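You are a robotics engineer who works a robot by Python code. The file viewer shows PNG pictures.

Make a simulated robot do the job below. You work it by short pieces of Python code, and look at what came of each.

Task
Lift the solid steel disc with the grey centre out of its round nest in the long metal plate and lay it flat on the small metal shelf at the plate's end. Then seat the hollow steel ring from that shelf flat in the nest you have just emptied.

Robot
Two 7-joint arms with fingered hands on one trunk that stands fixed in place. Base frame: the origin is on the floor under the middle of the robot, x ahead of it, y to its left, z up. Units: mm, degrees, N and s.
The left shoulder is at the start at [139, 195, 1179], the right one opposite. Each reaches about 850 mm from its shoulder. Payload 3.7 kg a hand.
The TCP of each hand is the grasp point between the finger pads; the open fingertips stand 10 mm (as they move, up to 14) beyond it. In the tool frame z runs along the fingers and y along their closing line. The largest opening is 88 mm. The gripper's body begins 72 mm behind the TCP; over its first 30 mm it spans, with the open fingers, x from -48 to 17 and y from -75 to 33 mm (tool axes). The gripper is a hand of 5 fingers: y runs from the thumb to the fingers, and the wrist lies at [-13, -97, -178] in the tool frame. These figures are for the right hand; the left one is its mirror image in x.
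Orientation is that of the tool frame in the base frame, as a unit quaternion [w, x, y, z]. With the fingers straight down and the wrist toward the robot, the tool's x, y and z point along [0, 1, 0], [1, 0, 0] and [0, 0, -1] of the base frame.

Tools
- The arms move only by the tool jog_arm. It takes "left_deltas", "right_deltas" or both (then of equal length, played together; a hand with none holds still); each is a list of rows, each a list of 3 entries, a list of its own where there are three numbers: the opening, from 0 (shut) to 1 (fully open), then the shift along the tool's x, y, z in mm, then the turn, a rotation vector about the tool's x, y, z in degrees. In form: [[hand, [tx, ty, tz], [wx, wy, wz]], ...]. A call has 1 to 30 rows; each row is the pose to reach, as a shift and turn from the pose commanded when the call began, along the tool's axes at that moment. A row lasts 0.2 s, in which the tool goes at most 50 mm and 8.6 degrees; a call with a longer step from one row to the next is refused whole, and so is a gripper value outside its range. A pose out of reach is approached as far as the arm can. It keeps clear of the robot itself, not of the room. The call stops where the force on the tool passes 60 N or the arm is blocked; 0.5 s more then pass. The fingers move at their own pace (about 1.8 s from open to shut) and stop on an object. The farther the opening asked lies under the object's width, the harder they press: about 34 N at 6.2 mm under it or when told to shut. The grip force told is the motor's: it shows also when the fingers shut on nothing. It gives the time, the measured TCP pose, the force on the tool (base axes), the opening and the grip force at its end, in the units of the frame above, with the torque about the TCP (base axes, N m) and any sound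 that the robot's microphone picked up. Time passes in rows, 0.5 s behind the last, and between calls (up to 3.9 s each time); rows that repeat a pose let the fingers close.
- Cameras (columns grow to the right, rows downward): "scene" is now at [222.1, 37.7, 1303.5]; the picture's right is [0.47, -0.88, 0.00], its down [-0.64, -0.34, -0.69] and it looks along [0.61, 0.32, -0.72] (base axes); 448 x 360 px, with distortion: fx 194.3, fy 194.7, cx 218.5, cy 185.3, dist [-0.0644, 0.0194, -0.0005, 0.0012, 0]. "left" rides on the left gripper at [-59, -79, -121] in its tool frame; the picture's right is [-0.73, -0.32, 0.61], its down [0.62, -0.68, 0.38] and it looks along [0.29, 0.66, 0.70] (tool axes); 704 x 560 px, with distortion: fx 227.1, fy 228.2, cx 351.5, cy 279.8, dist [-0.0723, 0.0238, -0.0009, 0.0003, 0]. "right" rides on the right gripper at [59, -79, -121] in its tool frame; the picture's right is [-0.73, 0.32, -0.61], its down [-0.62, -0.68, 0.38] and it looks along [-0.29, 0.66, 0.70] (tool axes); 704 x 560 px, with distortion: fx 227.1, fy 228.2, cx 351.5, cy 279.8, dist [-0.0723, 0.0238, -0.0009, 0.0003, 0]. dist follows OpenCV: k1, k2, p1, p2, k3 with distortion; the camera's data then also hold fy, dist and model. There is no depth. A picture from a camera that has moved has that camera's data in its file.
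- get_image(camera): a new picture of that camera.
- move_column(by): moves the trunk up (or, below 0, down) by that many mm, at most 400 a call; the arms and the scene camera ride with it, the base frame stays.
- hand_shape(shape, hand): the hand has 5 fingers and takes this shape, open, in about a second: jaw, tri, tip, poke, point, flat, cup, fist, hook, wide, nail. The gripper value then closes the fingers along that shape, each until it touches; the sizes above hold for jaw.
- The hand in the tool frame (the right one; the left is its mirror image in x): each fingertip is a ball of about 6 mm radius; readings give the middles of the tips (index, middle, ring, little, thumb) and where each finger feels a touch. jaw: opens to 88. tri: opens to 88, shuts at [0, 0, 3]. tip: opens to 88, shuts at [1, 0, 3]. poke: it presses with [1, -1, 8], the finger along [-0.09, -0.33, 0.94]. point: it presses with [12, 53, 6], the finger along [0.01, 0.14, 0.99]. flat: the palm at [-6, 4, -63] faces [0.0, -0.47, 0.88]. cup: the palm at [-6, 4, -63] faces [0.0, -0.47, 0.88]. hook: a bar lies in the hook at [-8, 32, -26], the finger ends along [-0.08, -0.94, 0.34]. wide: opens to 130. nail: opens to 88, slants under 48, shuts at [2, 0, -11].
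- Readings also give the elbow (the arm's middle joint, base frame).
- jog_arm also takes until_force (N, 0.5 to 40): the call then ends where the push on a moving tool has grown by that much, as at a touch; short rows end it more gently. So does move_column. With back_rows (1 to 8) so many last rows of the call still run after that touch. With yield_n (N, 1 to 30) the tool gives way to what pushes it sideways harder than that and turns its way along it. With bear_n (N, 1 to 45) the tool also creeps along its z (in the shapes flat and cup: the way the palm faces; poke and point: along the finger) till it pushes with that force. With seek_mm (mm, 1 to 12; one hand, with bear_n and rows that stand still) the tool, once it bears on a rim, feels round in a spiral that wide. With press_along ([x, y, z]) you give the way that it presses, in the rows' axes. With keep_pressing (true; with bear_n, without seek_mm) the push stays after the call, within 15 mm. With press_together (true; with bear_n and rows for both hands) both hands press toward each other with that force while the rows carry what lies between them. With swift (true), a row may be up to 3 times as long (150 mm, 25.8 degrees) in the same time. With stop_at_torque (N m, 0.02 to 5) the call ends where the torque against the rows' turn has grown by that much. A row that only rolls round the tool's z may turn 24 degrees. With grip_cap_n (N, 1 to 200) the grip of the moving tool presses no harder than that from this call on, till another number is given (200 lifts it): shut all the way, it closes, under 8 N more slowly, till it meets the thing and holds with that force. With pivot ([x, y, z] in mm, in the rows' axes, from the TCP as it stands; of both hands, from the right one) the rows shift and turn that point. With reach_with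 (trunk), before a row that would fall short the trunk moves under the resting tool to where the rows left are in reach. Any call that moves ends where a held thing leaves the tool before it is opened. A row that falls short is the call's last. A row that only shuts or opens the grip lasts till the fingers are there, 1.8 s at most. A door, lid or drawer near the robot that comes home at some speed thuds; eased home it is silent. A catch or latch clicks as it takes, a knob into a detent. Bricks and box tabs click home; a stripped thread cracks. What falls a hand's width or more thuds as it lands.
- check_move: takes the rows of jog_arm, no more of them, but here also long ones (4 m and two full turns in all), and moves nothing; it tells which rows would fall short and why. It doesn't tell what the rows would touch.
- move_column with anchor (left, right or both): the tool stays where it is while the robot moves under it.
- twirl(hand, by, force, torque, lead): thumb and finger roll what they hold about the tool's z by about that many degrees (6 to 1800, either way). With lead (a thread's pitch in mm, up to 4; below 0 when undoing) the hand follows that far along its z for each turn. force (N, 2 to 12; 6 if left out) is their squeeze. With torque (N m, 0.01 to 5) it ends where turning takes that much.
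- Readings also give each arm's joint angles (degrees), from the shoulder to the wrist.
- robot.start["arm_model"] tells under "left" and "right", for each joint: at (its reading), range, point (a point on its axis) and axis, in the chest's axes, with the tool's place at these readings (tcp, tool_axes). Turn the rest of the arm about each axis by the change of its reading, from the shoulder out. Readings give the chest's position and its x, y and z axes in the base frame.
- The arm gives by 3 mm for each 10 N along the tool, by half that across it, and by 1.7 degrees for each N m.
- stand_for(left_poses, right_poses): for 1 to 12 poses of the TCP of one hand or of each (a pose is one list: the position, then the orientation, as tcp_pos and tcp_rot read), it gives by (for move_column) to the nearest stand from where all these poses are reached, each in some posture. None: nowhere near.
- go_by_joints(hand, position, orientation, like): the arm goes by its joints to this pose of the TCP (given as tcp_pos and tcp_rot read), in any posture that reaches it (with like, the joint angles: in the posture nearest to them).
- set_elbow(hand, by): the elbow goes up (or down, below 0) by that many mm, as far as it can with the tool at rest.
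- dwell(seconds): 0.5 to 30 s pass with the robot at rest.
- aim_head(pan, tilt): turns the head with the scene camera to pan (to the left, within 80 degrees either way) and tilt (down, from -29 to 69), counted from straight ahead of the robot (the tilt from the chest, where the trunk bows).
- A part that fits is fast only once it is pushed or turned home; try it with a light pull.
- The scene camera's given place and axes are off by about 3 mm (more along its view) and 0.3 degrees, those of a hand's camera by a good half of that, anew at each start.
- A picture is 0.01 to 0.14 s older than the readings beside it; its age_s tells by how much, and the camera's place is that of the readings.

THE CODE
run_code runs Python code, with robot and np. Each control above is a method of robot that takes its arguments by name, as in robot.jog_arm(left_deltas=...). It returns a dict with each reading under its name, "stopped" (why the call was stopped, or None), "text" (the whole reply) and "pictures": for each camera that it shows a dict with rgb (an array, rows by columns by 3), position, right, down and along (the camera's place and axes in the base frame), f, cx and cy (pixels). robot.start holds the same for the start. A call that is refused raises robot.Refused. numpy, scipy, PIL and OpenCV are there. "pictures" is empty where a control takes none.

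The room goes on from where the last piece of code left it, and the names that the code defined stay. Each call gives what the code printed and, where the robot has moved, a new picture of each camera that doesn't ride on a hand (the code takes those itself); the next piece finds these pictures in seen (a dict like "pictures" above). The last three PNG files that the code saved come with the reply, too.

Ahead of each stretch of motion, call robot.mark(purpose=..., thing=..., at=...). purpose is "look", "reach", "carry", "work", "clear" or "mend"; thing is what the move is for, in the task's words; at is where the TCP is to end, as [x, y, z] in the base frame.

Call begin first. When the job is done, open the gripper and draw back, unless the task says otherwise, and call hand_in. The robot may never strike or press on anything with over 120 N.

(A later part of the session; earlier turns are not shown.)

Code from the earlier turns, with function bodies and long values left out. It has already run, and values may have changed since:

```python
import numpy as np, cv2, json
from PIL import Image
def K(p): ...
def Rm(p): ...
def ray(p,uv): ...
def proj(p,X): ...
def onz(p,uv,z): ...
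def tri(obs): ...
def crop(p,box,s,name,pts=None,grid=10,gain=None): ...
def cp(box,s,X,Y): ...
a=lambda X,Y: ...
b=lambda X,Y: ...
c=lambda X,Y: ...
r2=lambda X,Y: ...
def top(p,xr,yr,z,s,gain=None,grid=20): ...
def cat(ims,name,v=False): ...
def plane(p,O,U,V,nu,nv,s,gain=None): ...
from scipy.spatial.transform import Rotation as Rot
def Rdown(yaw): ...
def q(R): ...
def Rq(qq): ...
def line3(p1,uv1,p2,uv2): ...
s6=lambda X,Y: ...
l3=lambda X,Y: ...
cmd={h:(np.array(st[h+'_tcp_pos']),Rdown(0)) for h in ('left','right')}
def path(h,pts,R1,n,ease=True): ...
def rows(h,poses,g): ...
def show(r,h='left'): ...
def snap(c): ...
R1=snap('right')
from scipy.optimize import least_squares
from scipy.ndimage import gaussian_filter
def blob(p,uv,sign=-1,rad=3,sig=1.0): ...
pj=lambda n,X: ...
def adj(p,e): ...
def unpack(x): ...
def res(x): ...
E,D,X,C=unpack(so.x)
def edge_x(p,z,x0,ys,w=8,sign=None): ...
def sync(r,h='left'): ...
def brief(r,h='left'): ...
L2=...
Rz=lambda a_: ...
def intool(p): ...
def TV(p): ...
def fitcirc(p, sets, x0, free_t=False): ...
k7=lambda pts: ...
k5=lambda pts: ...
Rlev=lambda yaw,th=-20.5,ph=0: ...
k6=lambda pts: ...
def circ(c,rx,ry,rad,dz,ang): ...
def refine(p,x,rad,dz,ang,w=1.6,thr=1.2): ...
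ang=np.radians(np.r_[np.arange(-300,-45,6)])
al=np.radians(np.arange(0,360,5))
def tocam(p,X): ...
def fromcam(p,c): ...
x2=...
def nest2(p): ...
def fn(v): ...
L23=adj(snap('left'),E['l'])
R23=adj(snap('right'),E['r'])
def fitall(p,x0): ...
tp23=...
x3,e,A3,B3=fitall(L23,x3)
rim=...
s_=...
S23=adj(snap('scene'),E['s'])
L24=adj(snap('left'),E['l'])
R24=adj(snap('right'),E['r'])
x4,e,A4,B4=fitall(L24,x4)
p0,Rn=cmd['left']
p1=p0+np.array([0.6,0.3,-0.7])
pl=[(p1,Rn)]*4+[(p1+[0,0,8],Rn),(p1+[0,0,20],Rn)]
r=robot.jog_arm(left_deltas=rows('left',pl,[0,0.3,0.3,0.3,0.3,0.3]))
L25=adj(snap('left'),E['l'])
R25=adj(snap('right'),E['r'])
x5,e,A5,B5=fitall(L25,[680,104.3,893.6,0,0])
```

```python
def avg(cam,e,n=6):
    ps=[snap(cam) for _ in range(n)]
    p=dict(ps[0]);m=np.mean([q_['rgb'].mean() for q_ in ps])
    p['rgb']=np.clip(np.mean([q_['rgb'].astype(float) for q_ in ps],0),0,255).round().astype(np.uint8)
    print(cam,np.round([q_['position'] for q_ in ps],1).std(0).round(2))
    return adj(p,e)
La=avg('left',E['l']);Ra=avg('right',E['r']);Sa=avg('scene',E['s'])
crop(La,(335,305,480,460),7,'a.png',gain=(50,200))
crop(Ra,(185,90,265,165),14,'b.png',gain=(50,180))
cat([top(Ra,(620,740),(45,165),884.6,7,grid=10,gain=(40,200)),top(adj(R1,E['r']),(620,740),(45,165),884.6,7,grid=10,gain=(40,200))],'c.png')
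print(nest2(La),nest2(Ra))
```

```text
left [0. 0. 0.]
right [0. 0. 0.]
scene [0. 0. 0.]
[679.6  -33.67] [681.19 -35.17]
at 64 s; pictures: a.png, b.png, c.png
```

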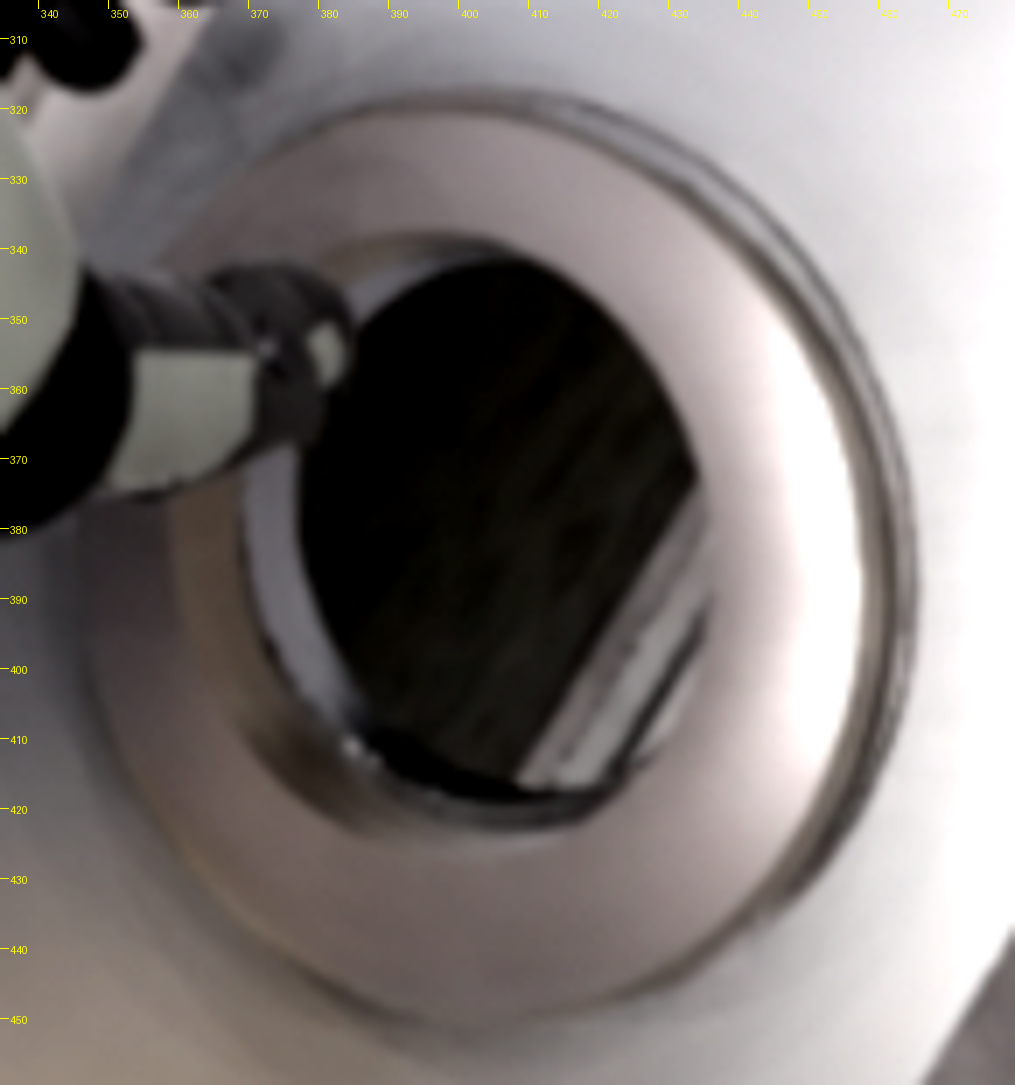

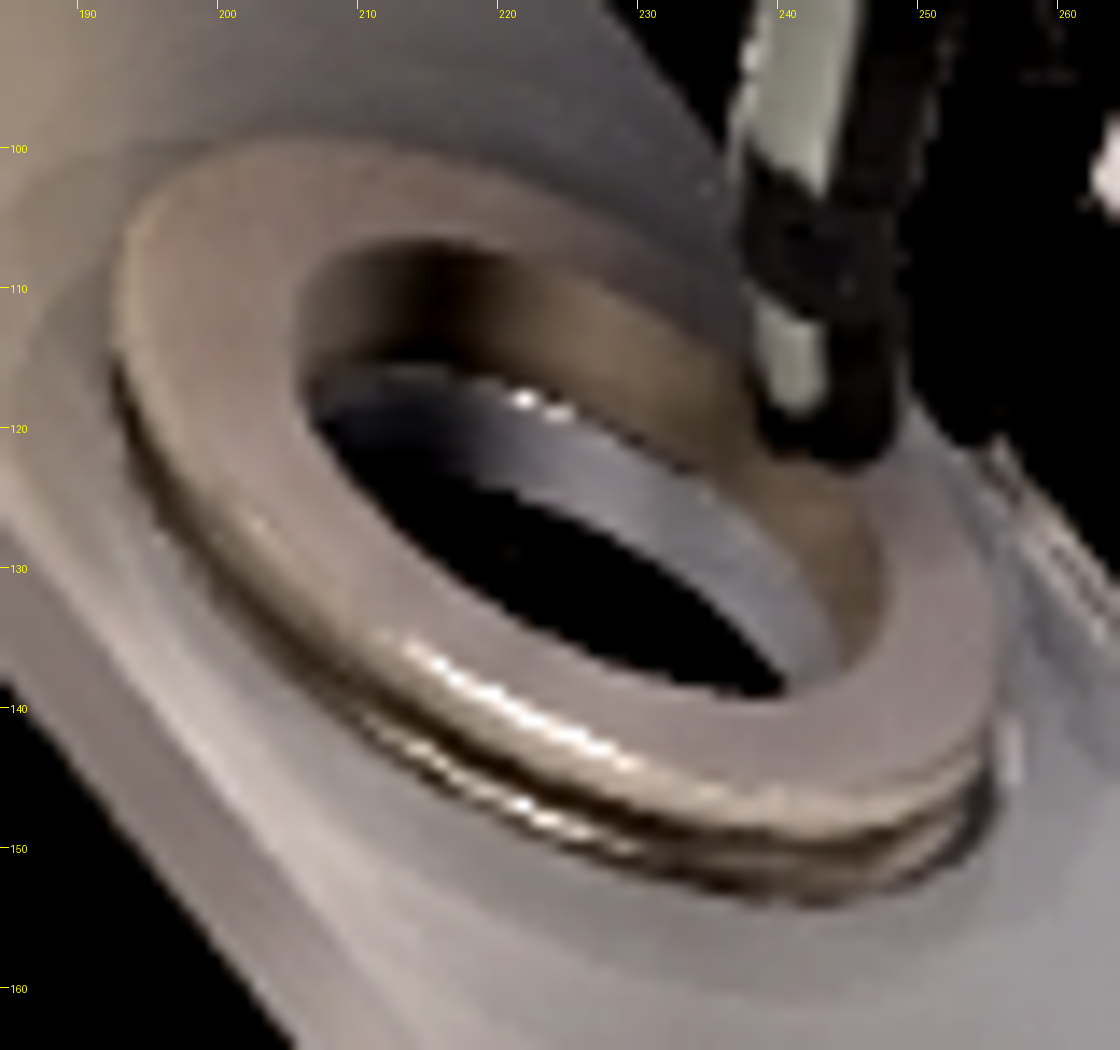

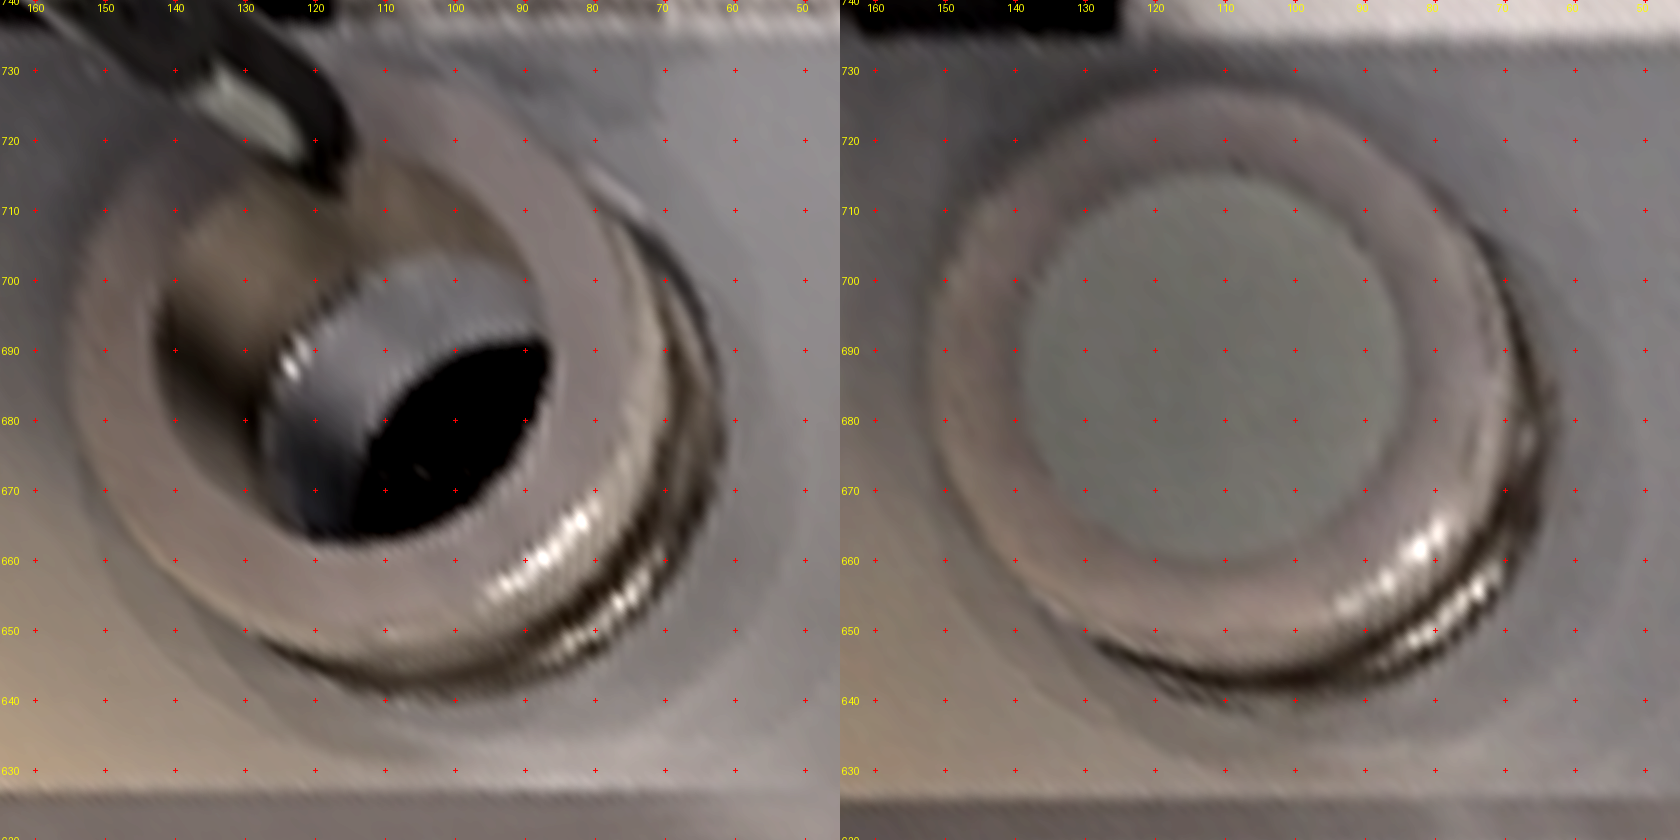

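```python
def shifted(p,d): q_=dict(p);q_['position']=p['position']+np.array(d);return q_
n2=np.array([680.5,-34.7])
Lb=shifted(La,np.r_[n2-nest2(La),0]);Rb=shifted(Ra,np.r_[n2-nest2(Ra),0])
kk=lambda box,s,pts:np.array([cp(box,s,*p_) for p_ in pts])
tL=kk((335,305),7,[(360,243),(420,231),(490,241),(560,280),(625,345),(675,425),(705,515),(713,600),(698,700),(660,780),(590,835),(500,857),(410,848),(325,808),(245,735),(195,650),(168,540)])
tR=kk((185,90),14,[(410,236),(500,245),(600,282),(700,345),(870,520),(885,590),(865,655),(810,690),(730,696),(630,678),(530,635),(430,565),(350,480),(305,400),(297,325),(335,260)])
bR=kk((185,90),14,[(350,372),(420,363),(500,378),(580,408),(660,452),(730,505),(790,570),(830,630)])
bL=kk((335,305),7,[(242,490),(245,570),(268,650),(310,718),(365,772),(430,812),(500,829)])
def rr(x,sets):
    n=Rot.from_rotvec([x[3],x[4],0],degrees=True).apply([0,0,1]);o=[]
    for p,uv,bot in sets:
        d=ray(p,uv);c2=x[:3]-n*x[6]*bot
        t=((c2-p['position'])@n)/(d@n);Q=p['position']+d*t[:,None]
        o+=list(np.linalg.norm(Q-c2,axis=1)-x[5])
    return np.array(o)
s_=least_squares(lambda x:rr(x,[(Lb,tL,0),(Rb,tR,0),(Lb,bL,1),(Rb,bR,1)]),[680.5,104.5,893.5,0,0,27.4,12.])
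print('centre, tilt, inner radius, thickness',s_.x.round(2),np.sqrt(np.mean(s_.fun**2)).round(2))
s2=least_squares(lambda x:rr(np.r_[x,12.],[(Lb,tL,0),(Rb,tR,0)]),[680.5,104.5,893.5,0,0,27.4]);print('top only',s2.x.round(2),np.sqrt(np.mean(s2.fun**2)).round(2))
M=[680.5,105,893.7]
crop(Rb,(185,90,265,165),14,'b.png',gain=(50,180),pts=[proj(Rb,circ(M,0,0,27.4,0,al)),proj(Rb,circ(M,0,0,27.4,12.4,al)),proj(Rb,circ([680.5,104.2,884.6],0,0,41.7,0,al))])
crop(Lb,(335,305,480,460),7,'a.png',gain=(50,200),pts=[proj(Lb,circ(M,0,0,27.4,0,al)),proj(Lb,circ(M,0,0,27.4,12.4,al)),proj(Lb,circ([680.5,104.2,884.6],0,0,41.7,0,al))])
crop(Sa,(235,145,300,200),14,'c.png')
```

```text
centre, tilt, inner radius, thickness [678.77 104.8  894.93   1.17  -1.26  26.63  14.13] 0.5
top only [678.87 104.93 894.79   1.25  -1.02  26.69] 0.58
at 64 s; pictures: b.png, a.png, c.png
```

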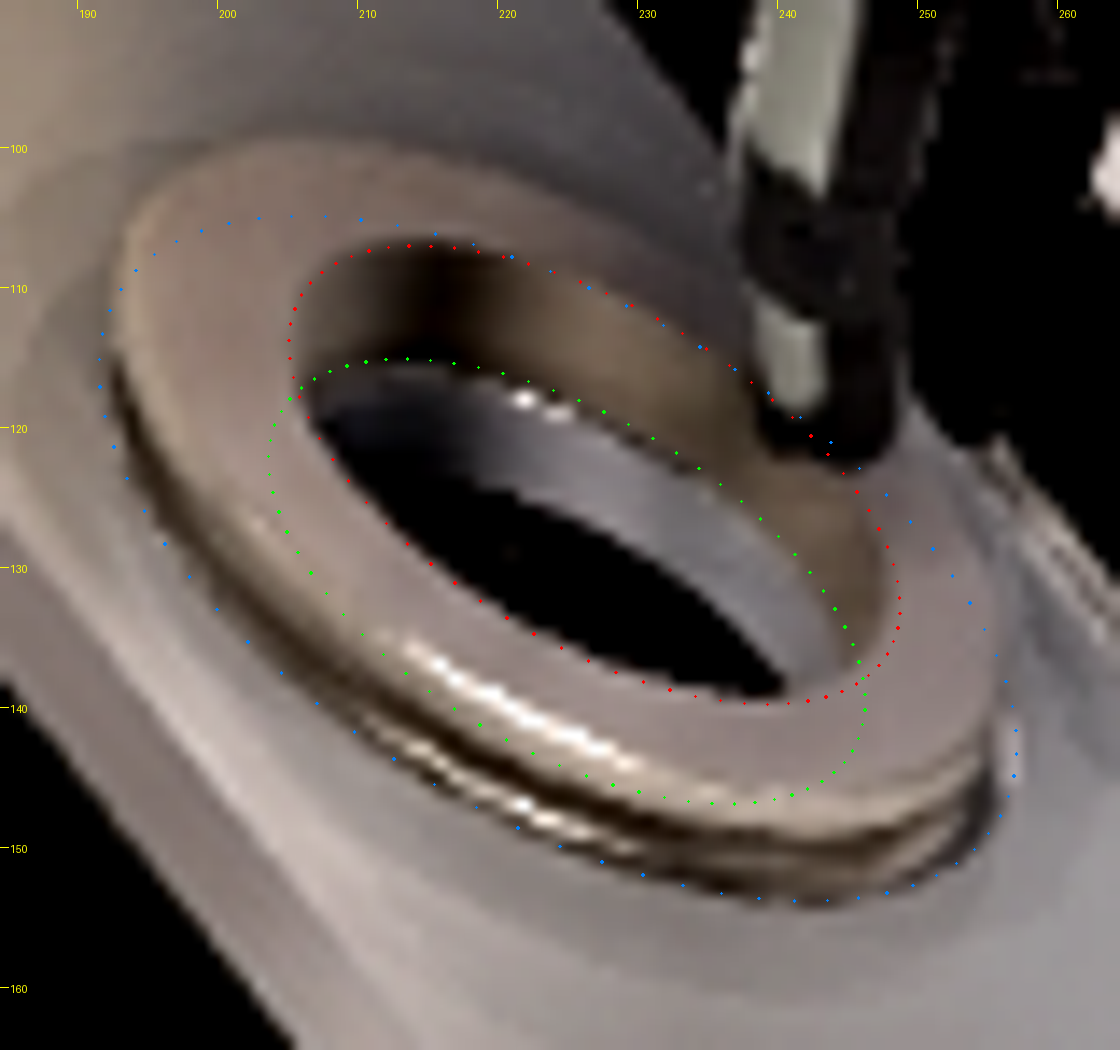

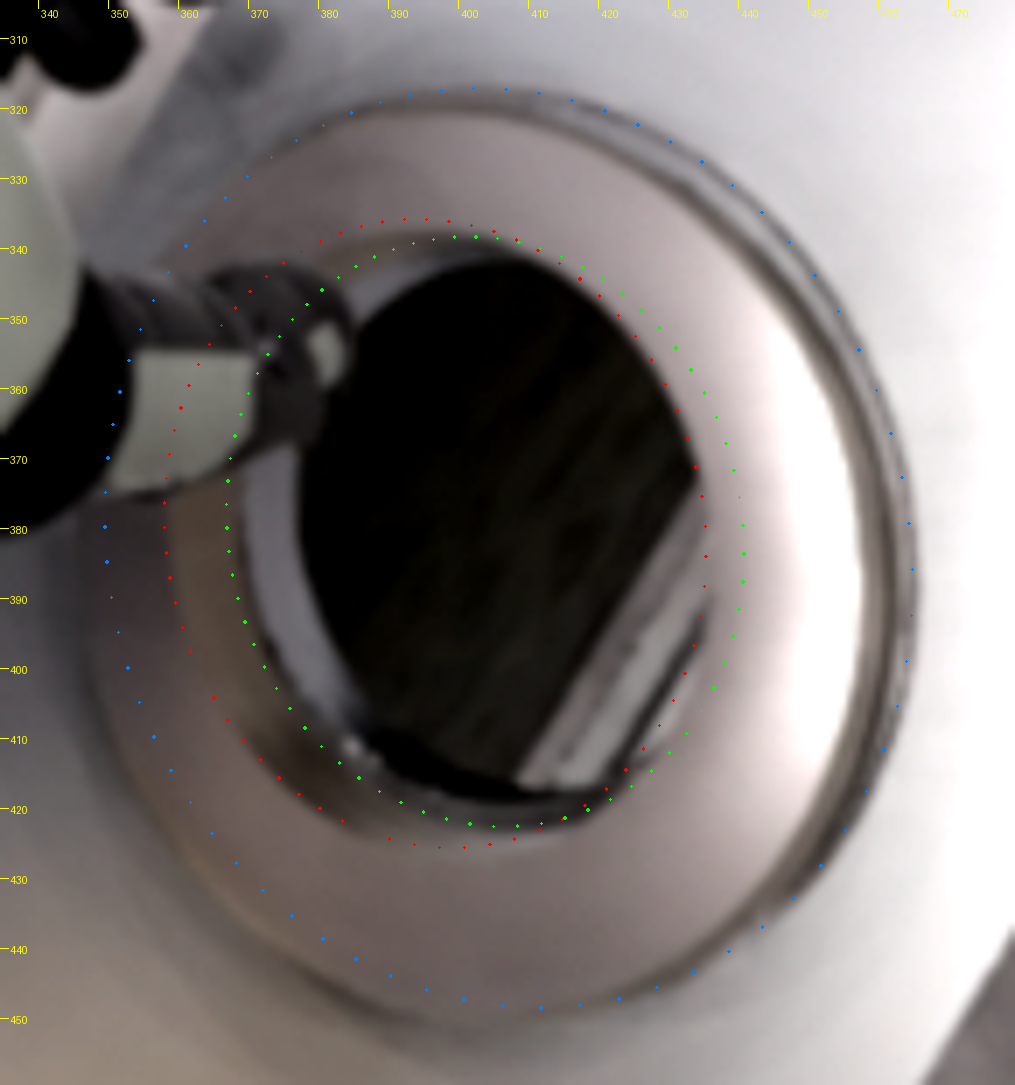

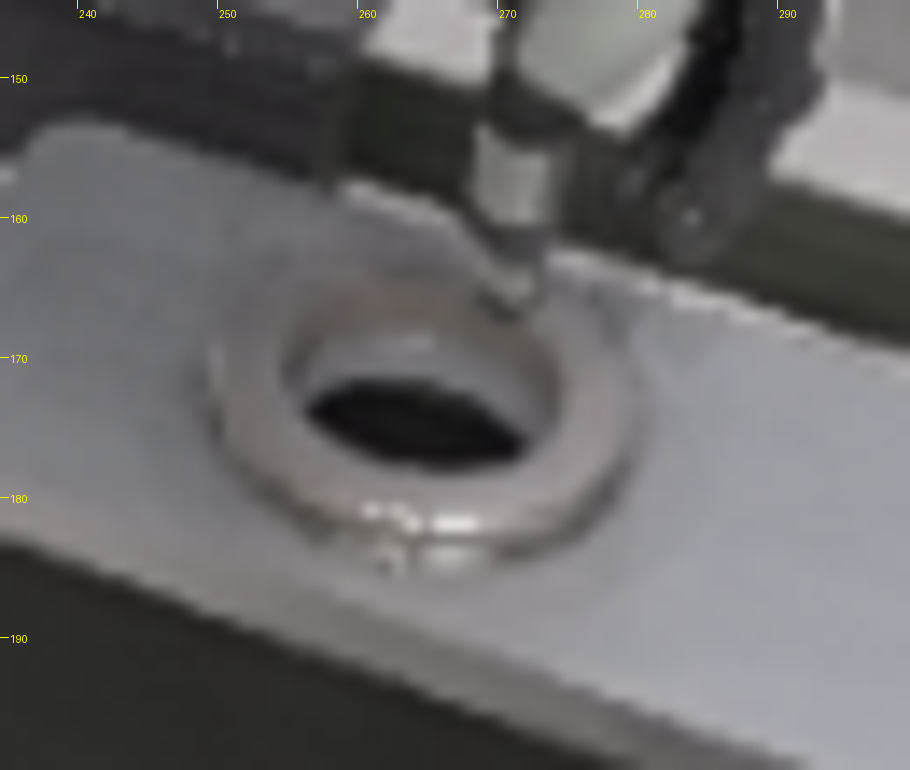

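```python
def edges(p,x,rad,dz,ang,wpx=1.6,thr=4):
    g=p['rgb'].astype('f4');out=[];ss=np.arange(-wpx-1,wpx+1.01,.1)
    for a_ in ang:
        uv=proj(p,circ(x[:3],x[3],x[4],rad,dz,np.array([a_-.01,a_,a_+.01])));t=uv[2]-uv[0];t/=np.linalg.norm(t);n=np.array([-t[1],t[0]])
        v=0
        for k in (-1,0,1):
            q_=(uv[1]+k*t*.8+ss[:,None]*n).astype('f4');v=v+cv2.remap(g,q_[None,:,0],q_[None,:,1],cv2.INTER_CUBIC)[0]/3
        d=np.linalg.norm(np.gradient(gaussian_filter(v,(4,0)),axis=0),axis=1)*10
        d2=d[10:-10];i=d2.argmax()
        if 1<i<len(d2)-2 and d2[i]>thr:out.append(uv[1]+ss[10+i]*n)
    return np.array(out).reshape(-1,2)
def pres(p,uv,x,rad,dz):
    Cc=proj(p,circ(x[:3],x[3],x[4],rad,dz,np.linspace(0,2*np.pi,721)))
    D_=np.linalg.norm(uv[:,None]-Cc[None,:-1],axis=2);i=D_.argmin(1)
    t=Cc[i+1]-Cc[i];t/=np.linalg.norm(t,axis=1)[:,None];e=uv-Cc[i]
    return t[:,0]*e[:,1]-t[:,1]*e[:,0]
dg=lambda a_,b_,s=5:np.radians(np.arange(a_,b_,s))
def fit2(Lp,Rp,x0,aL,aR,r0=27.2):
    x=np.r_[x0,r0]
    for it in range(3):
        eL=edges(Lp,x,x[5],0,aL,2.2 if it==0 else 1.3,3);eR=edges(Rp,x,x[5],0,aR,1.2 if it==0 else .8,5)
        s_=least_squares(lambda x:np.r_[pres(Lp,eL,x,x[5],0)/.4,pres(Rp,eR,x,x[5],0)/.25],x,loss='soft_l1',diff_step=None,x_scale=1.0);x=s_.x
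    cov=np.linalg.inv(s_.jac.T@s_.jac)
    return x,np.sqrt(np.diag(cov)),eL,eR
aL=np.r_[dg(60,160),dg(230,320)];aR=np.r_[dg(45,120),dg(160,270),dg(290,360)]
xa,sd,eL,eR=fit2(Lb,Rb,[679.5,104.8,894,0,0],aL,aR);print('now ',xa.round(2),sd.round(2))
L24b=shifted(L24,np.r_[n2-nest2(L24),0]);R24b=shifted(R24,np.r_[n2-nest2(R24),0])
xh,sd,eL2,eR2=fit2(L24b,R24b,[679.5,104,897,0,0],aL,np.r_[dg(45,120),dg(160,270),dg(290,330)]);print('held',xh.round(2),sd.round(2))
crop(Rb,(185,90,265,165),14,'b.png',gain=(50,180),pts=[eR,proj(Rb,circ(xa[:3],xa[3],xa[4],xa[5],0,al))])
crop(Lb,(335,305,480,460),7,'a.png',gain=(50,200),pts=[eL,proj(Lb,circ(xa[:3],xa[3],xa[4],xa[5],0,al))])
cat([top(Sa,(620,740),(45,165),884.6,6,grid=10,gain=(40,220)),top(C['S0'],(620,740),(45,165),884.6,6,grid=10,gain=(40,220)),top(L2,(620,740),(45,165),884.6,6,grid=10,gain=(40,220))],'c.png')
print(Sa['position'],C['S0']['position'])
```

```text
now  [679.41 105.11 894.66   0.    -0.06  26.92] [0.13 0.1  0.14 0.25 0.29 0.07]
held [678.82 102.75 898.83   1.14  -2.23  26.75] [0.12 0.08 0.14 0.28 0.34 0.06]
[ 286.06226265   35.37884628 1239.50000931] [ 223.14973476   35.38497417 1303.79901579]
at 64 s; pictures: b.png, a.png
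```

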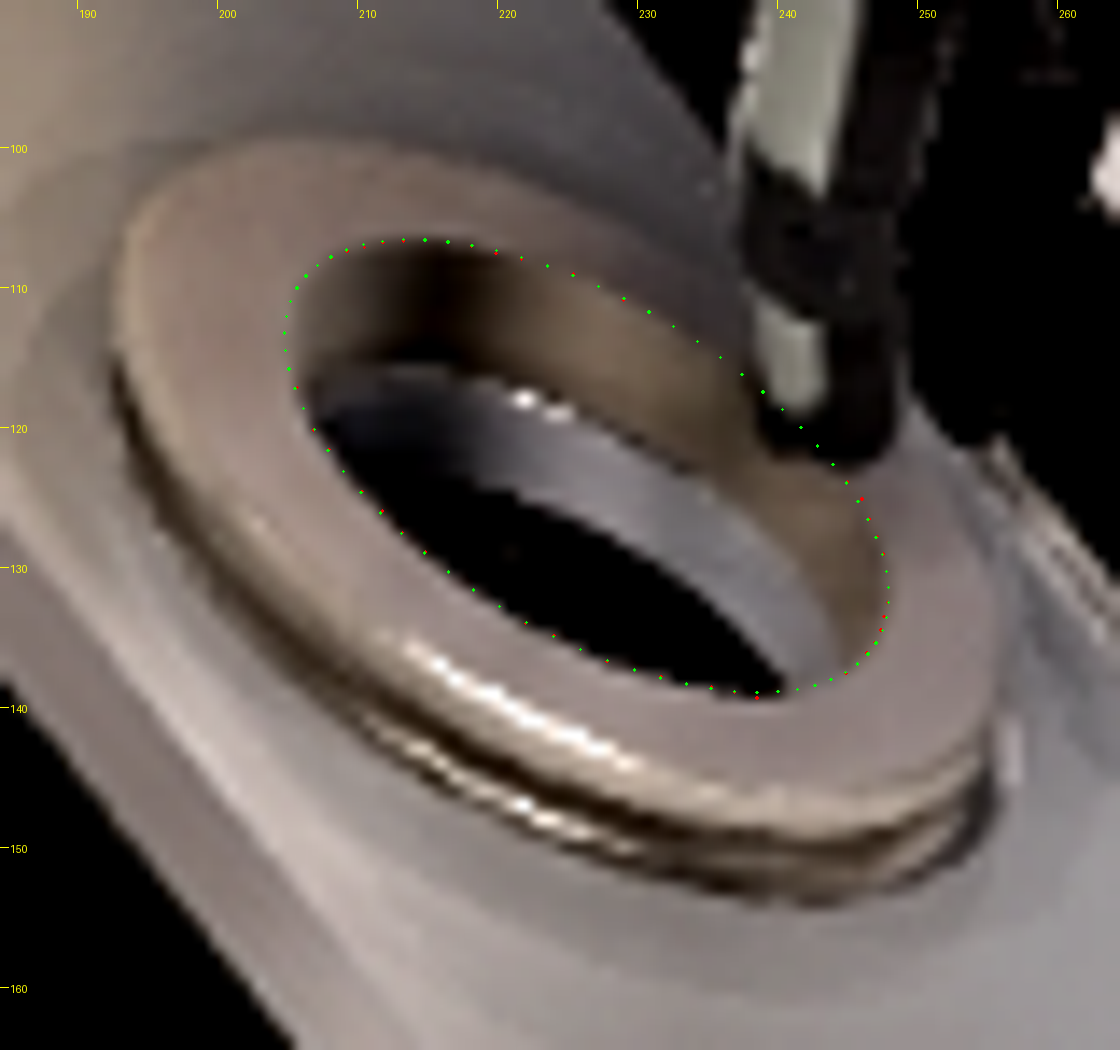

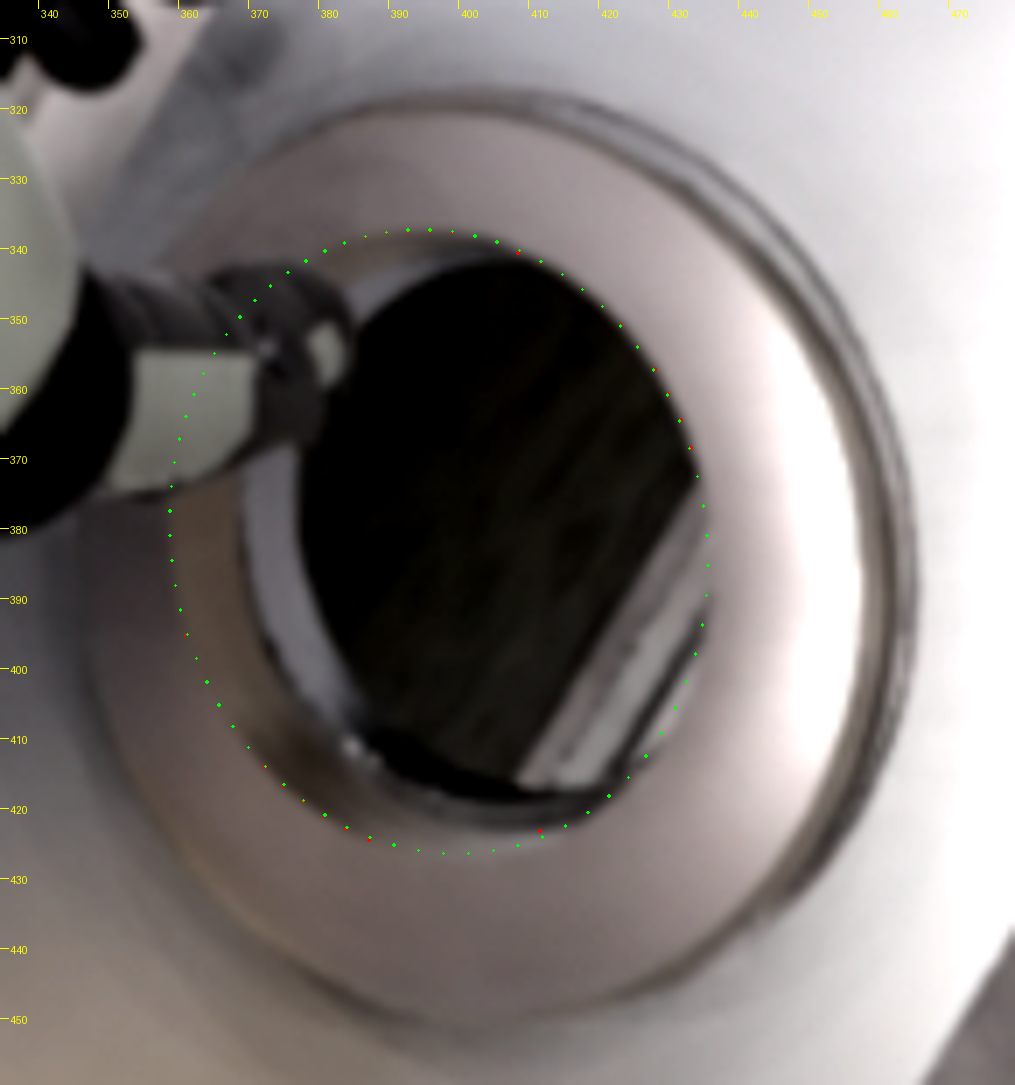

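```python
robot.mark(purpose='clear',thing='hollow steel ring',at=[600,190,1030])
pl=path('left',[(700,96,955),(600,190,1030)],Rdown(-15),9)
ck=robot.check_move(left_deltas=rows('left',pl,1))['text'];print(ck)
if ck.startswith('every row'):
    r=robot.jog_arm(left_deltas=rows('left',pl,[.3,.6]+[1]*7));brief(r);sync(r)
    L26=adj(snap('left'),E['l']);R26=adj(snap('right'),E['r']);S26=adj(snap('scene'),E['s'])
    Image.fromarray(L26['rgb']).resize((1408,1120),Image.BICUBIC).save('a.png')
    crop(R26,(150,60,330,250),5,'b.png')
    crop(S26,(80,110,340,220),5,'c.png')
```

```text
every row is in reach
left fingertips at the last pose, as now bent (base frame): [[617.0, 179.0, 1027.0], [620.0, 193.0, 1027.0], [599.0, 214.0, 1076.0], [600.0, 223.0, 1082.0], [580.0, 197.0, 1028.0]]
clock: 66.5
left_tcp_pos: [599.6, 192.2, 1030.2]
left_tcp_rot: [0.004, 0.793, 0.61, 0.0]
left_ft_force: [-0.3, -0.9, -1.4]
left_torque: [-0.01, 0.04, 0.02]
left_opening: 81.6
left_grasp_force: 0.0
left_shape: tri
left_fingertips: [[-7.3, 49.8, 2.3], [7.3, 50.2, 3.4], [21.2, -5.7, -45.8], [29.9, -7.1, -51.2], [0.2, -50.7, 0.7]]
left_joint angles: [-20.6, 116.5, 60.7, 128.5, 79.5, -60.8, 53.7]
left_elbow: [328.2, 480.0, 1222.4]
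left joints allow a turn about the tool's z of: [180.0, -120.0]
chest position: [173.9, -0.7, 1127.2]
at 68 s; pictures: scene, a.png, b.png, c.png
```

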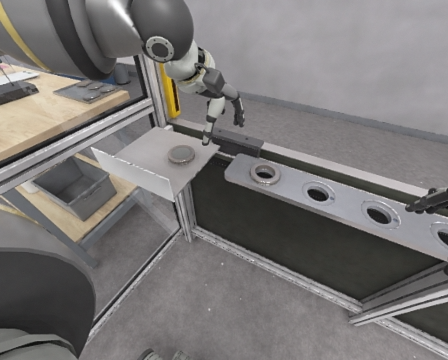

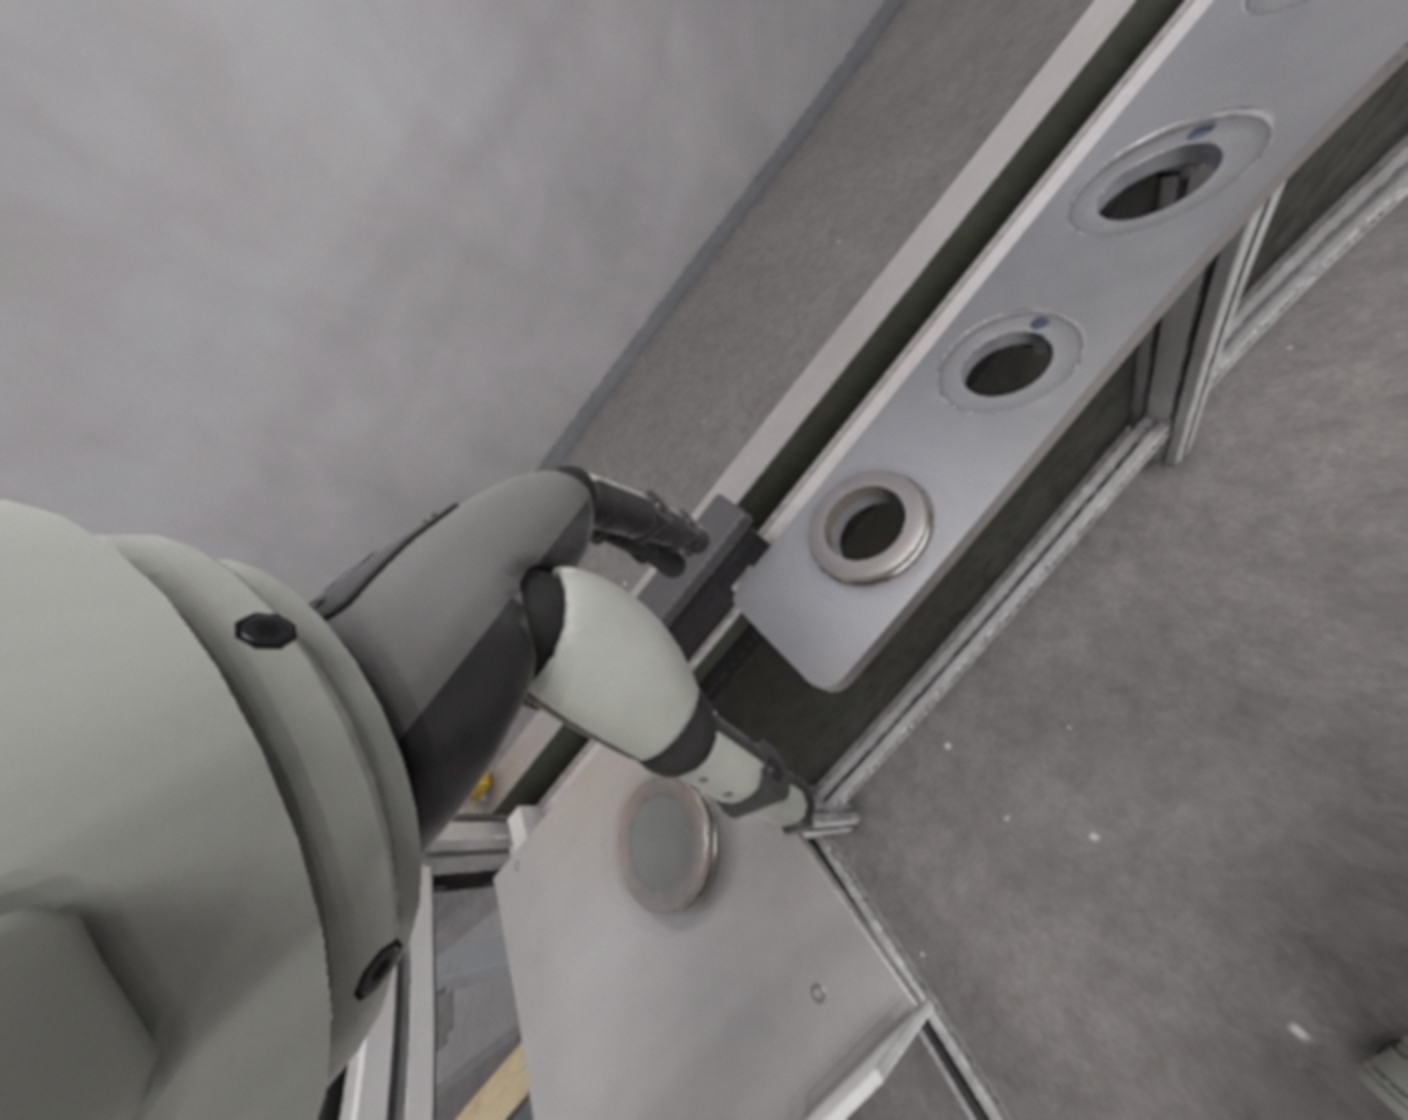

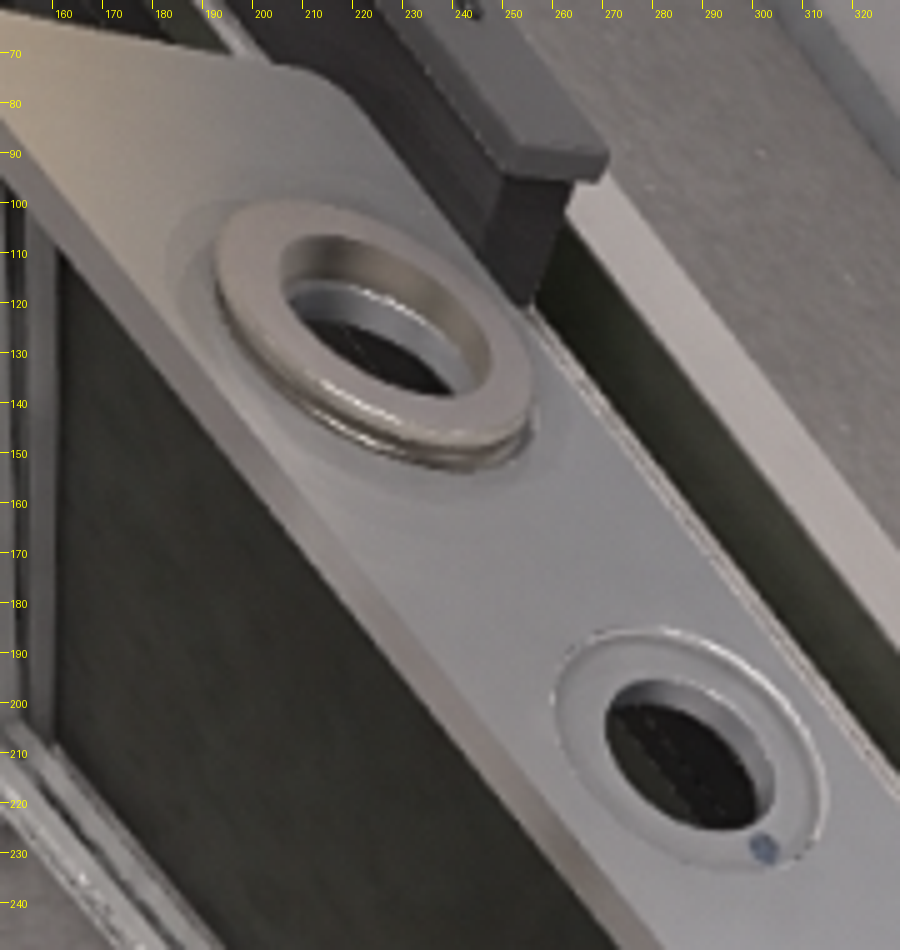

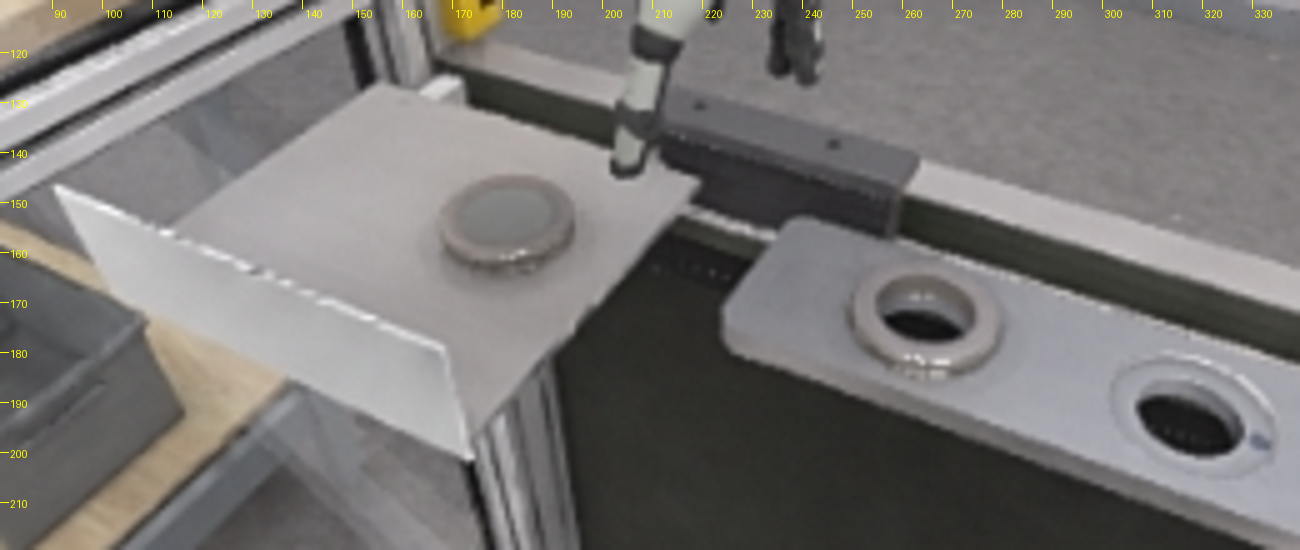

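```python
Lc=shifted(L26,np.r_[n2-nest2(L26),0]);Rc=shifted(R26,np.r_[n2-nest2(R26),0])
xf,sd,eL,eR=fit2(Lc,Rc,xa[:5],dg(0,360),dg(0,360));print(xf.round(2),sd.round(2))
crop(Lc,(395,225,480,305),12,'a.png',pts=[proj(Lc,circ([680.5,104.2,884.6],0,0,41.7,0,al))])
```

```text
[679.52 105.2  894.69   0.63   0.03  26.66] [0.1  0.08 0.1  0.19 0.22 0.06]
at 68 s; pictures: a.png
```

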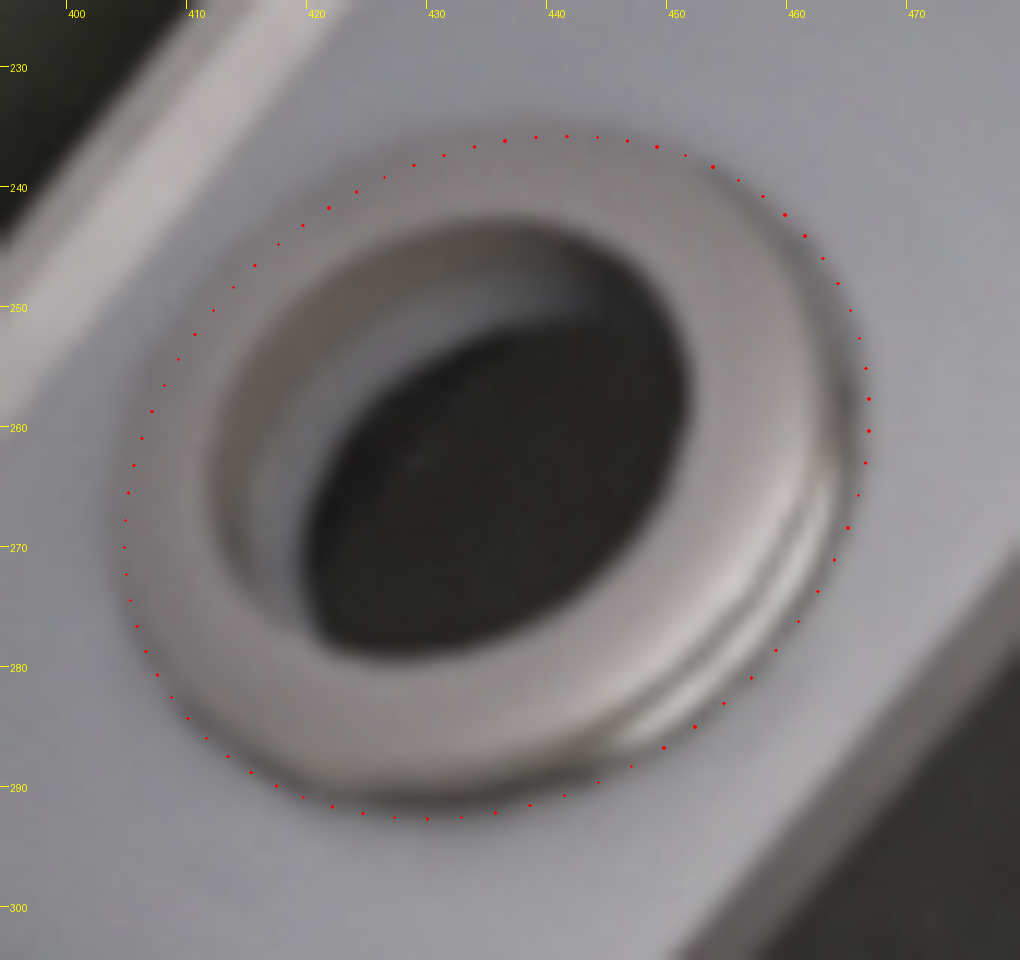

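Request:
hand_in()

```text
Handed in.
```

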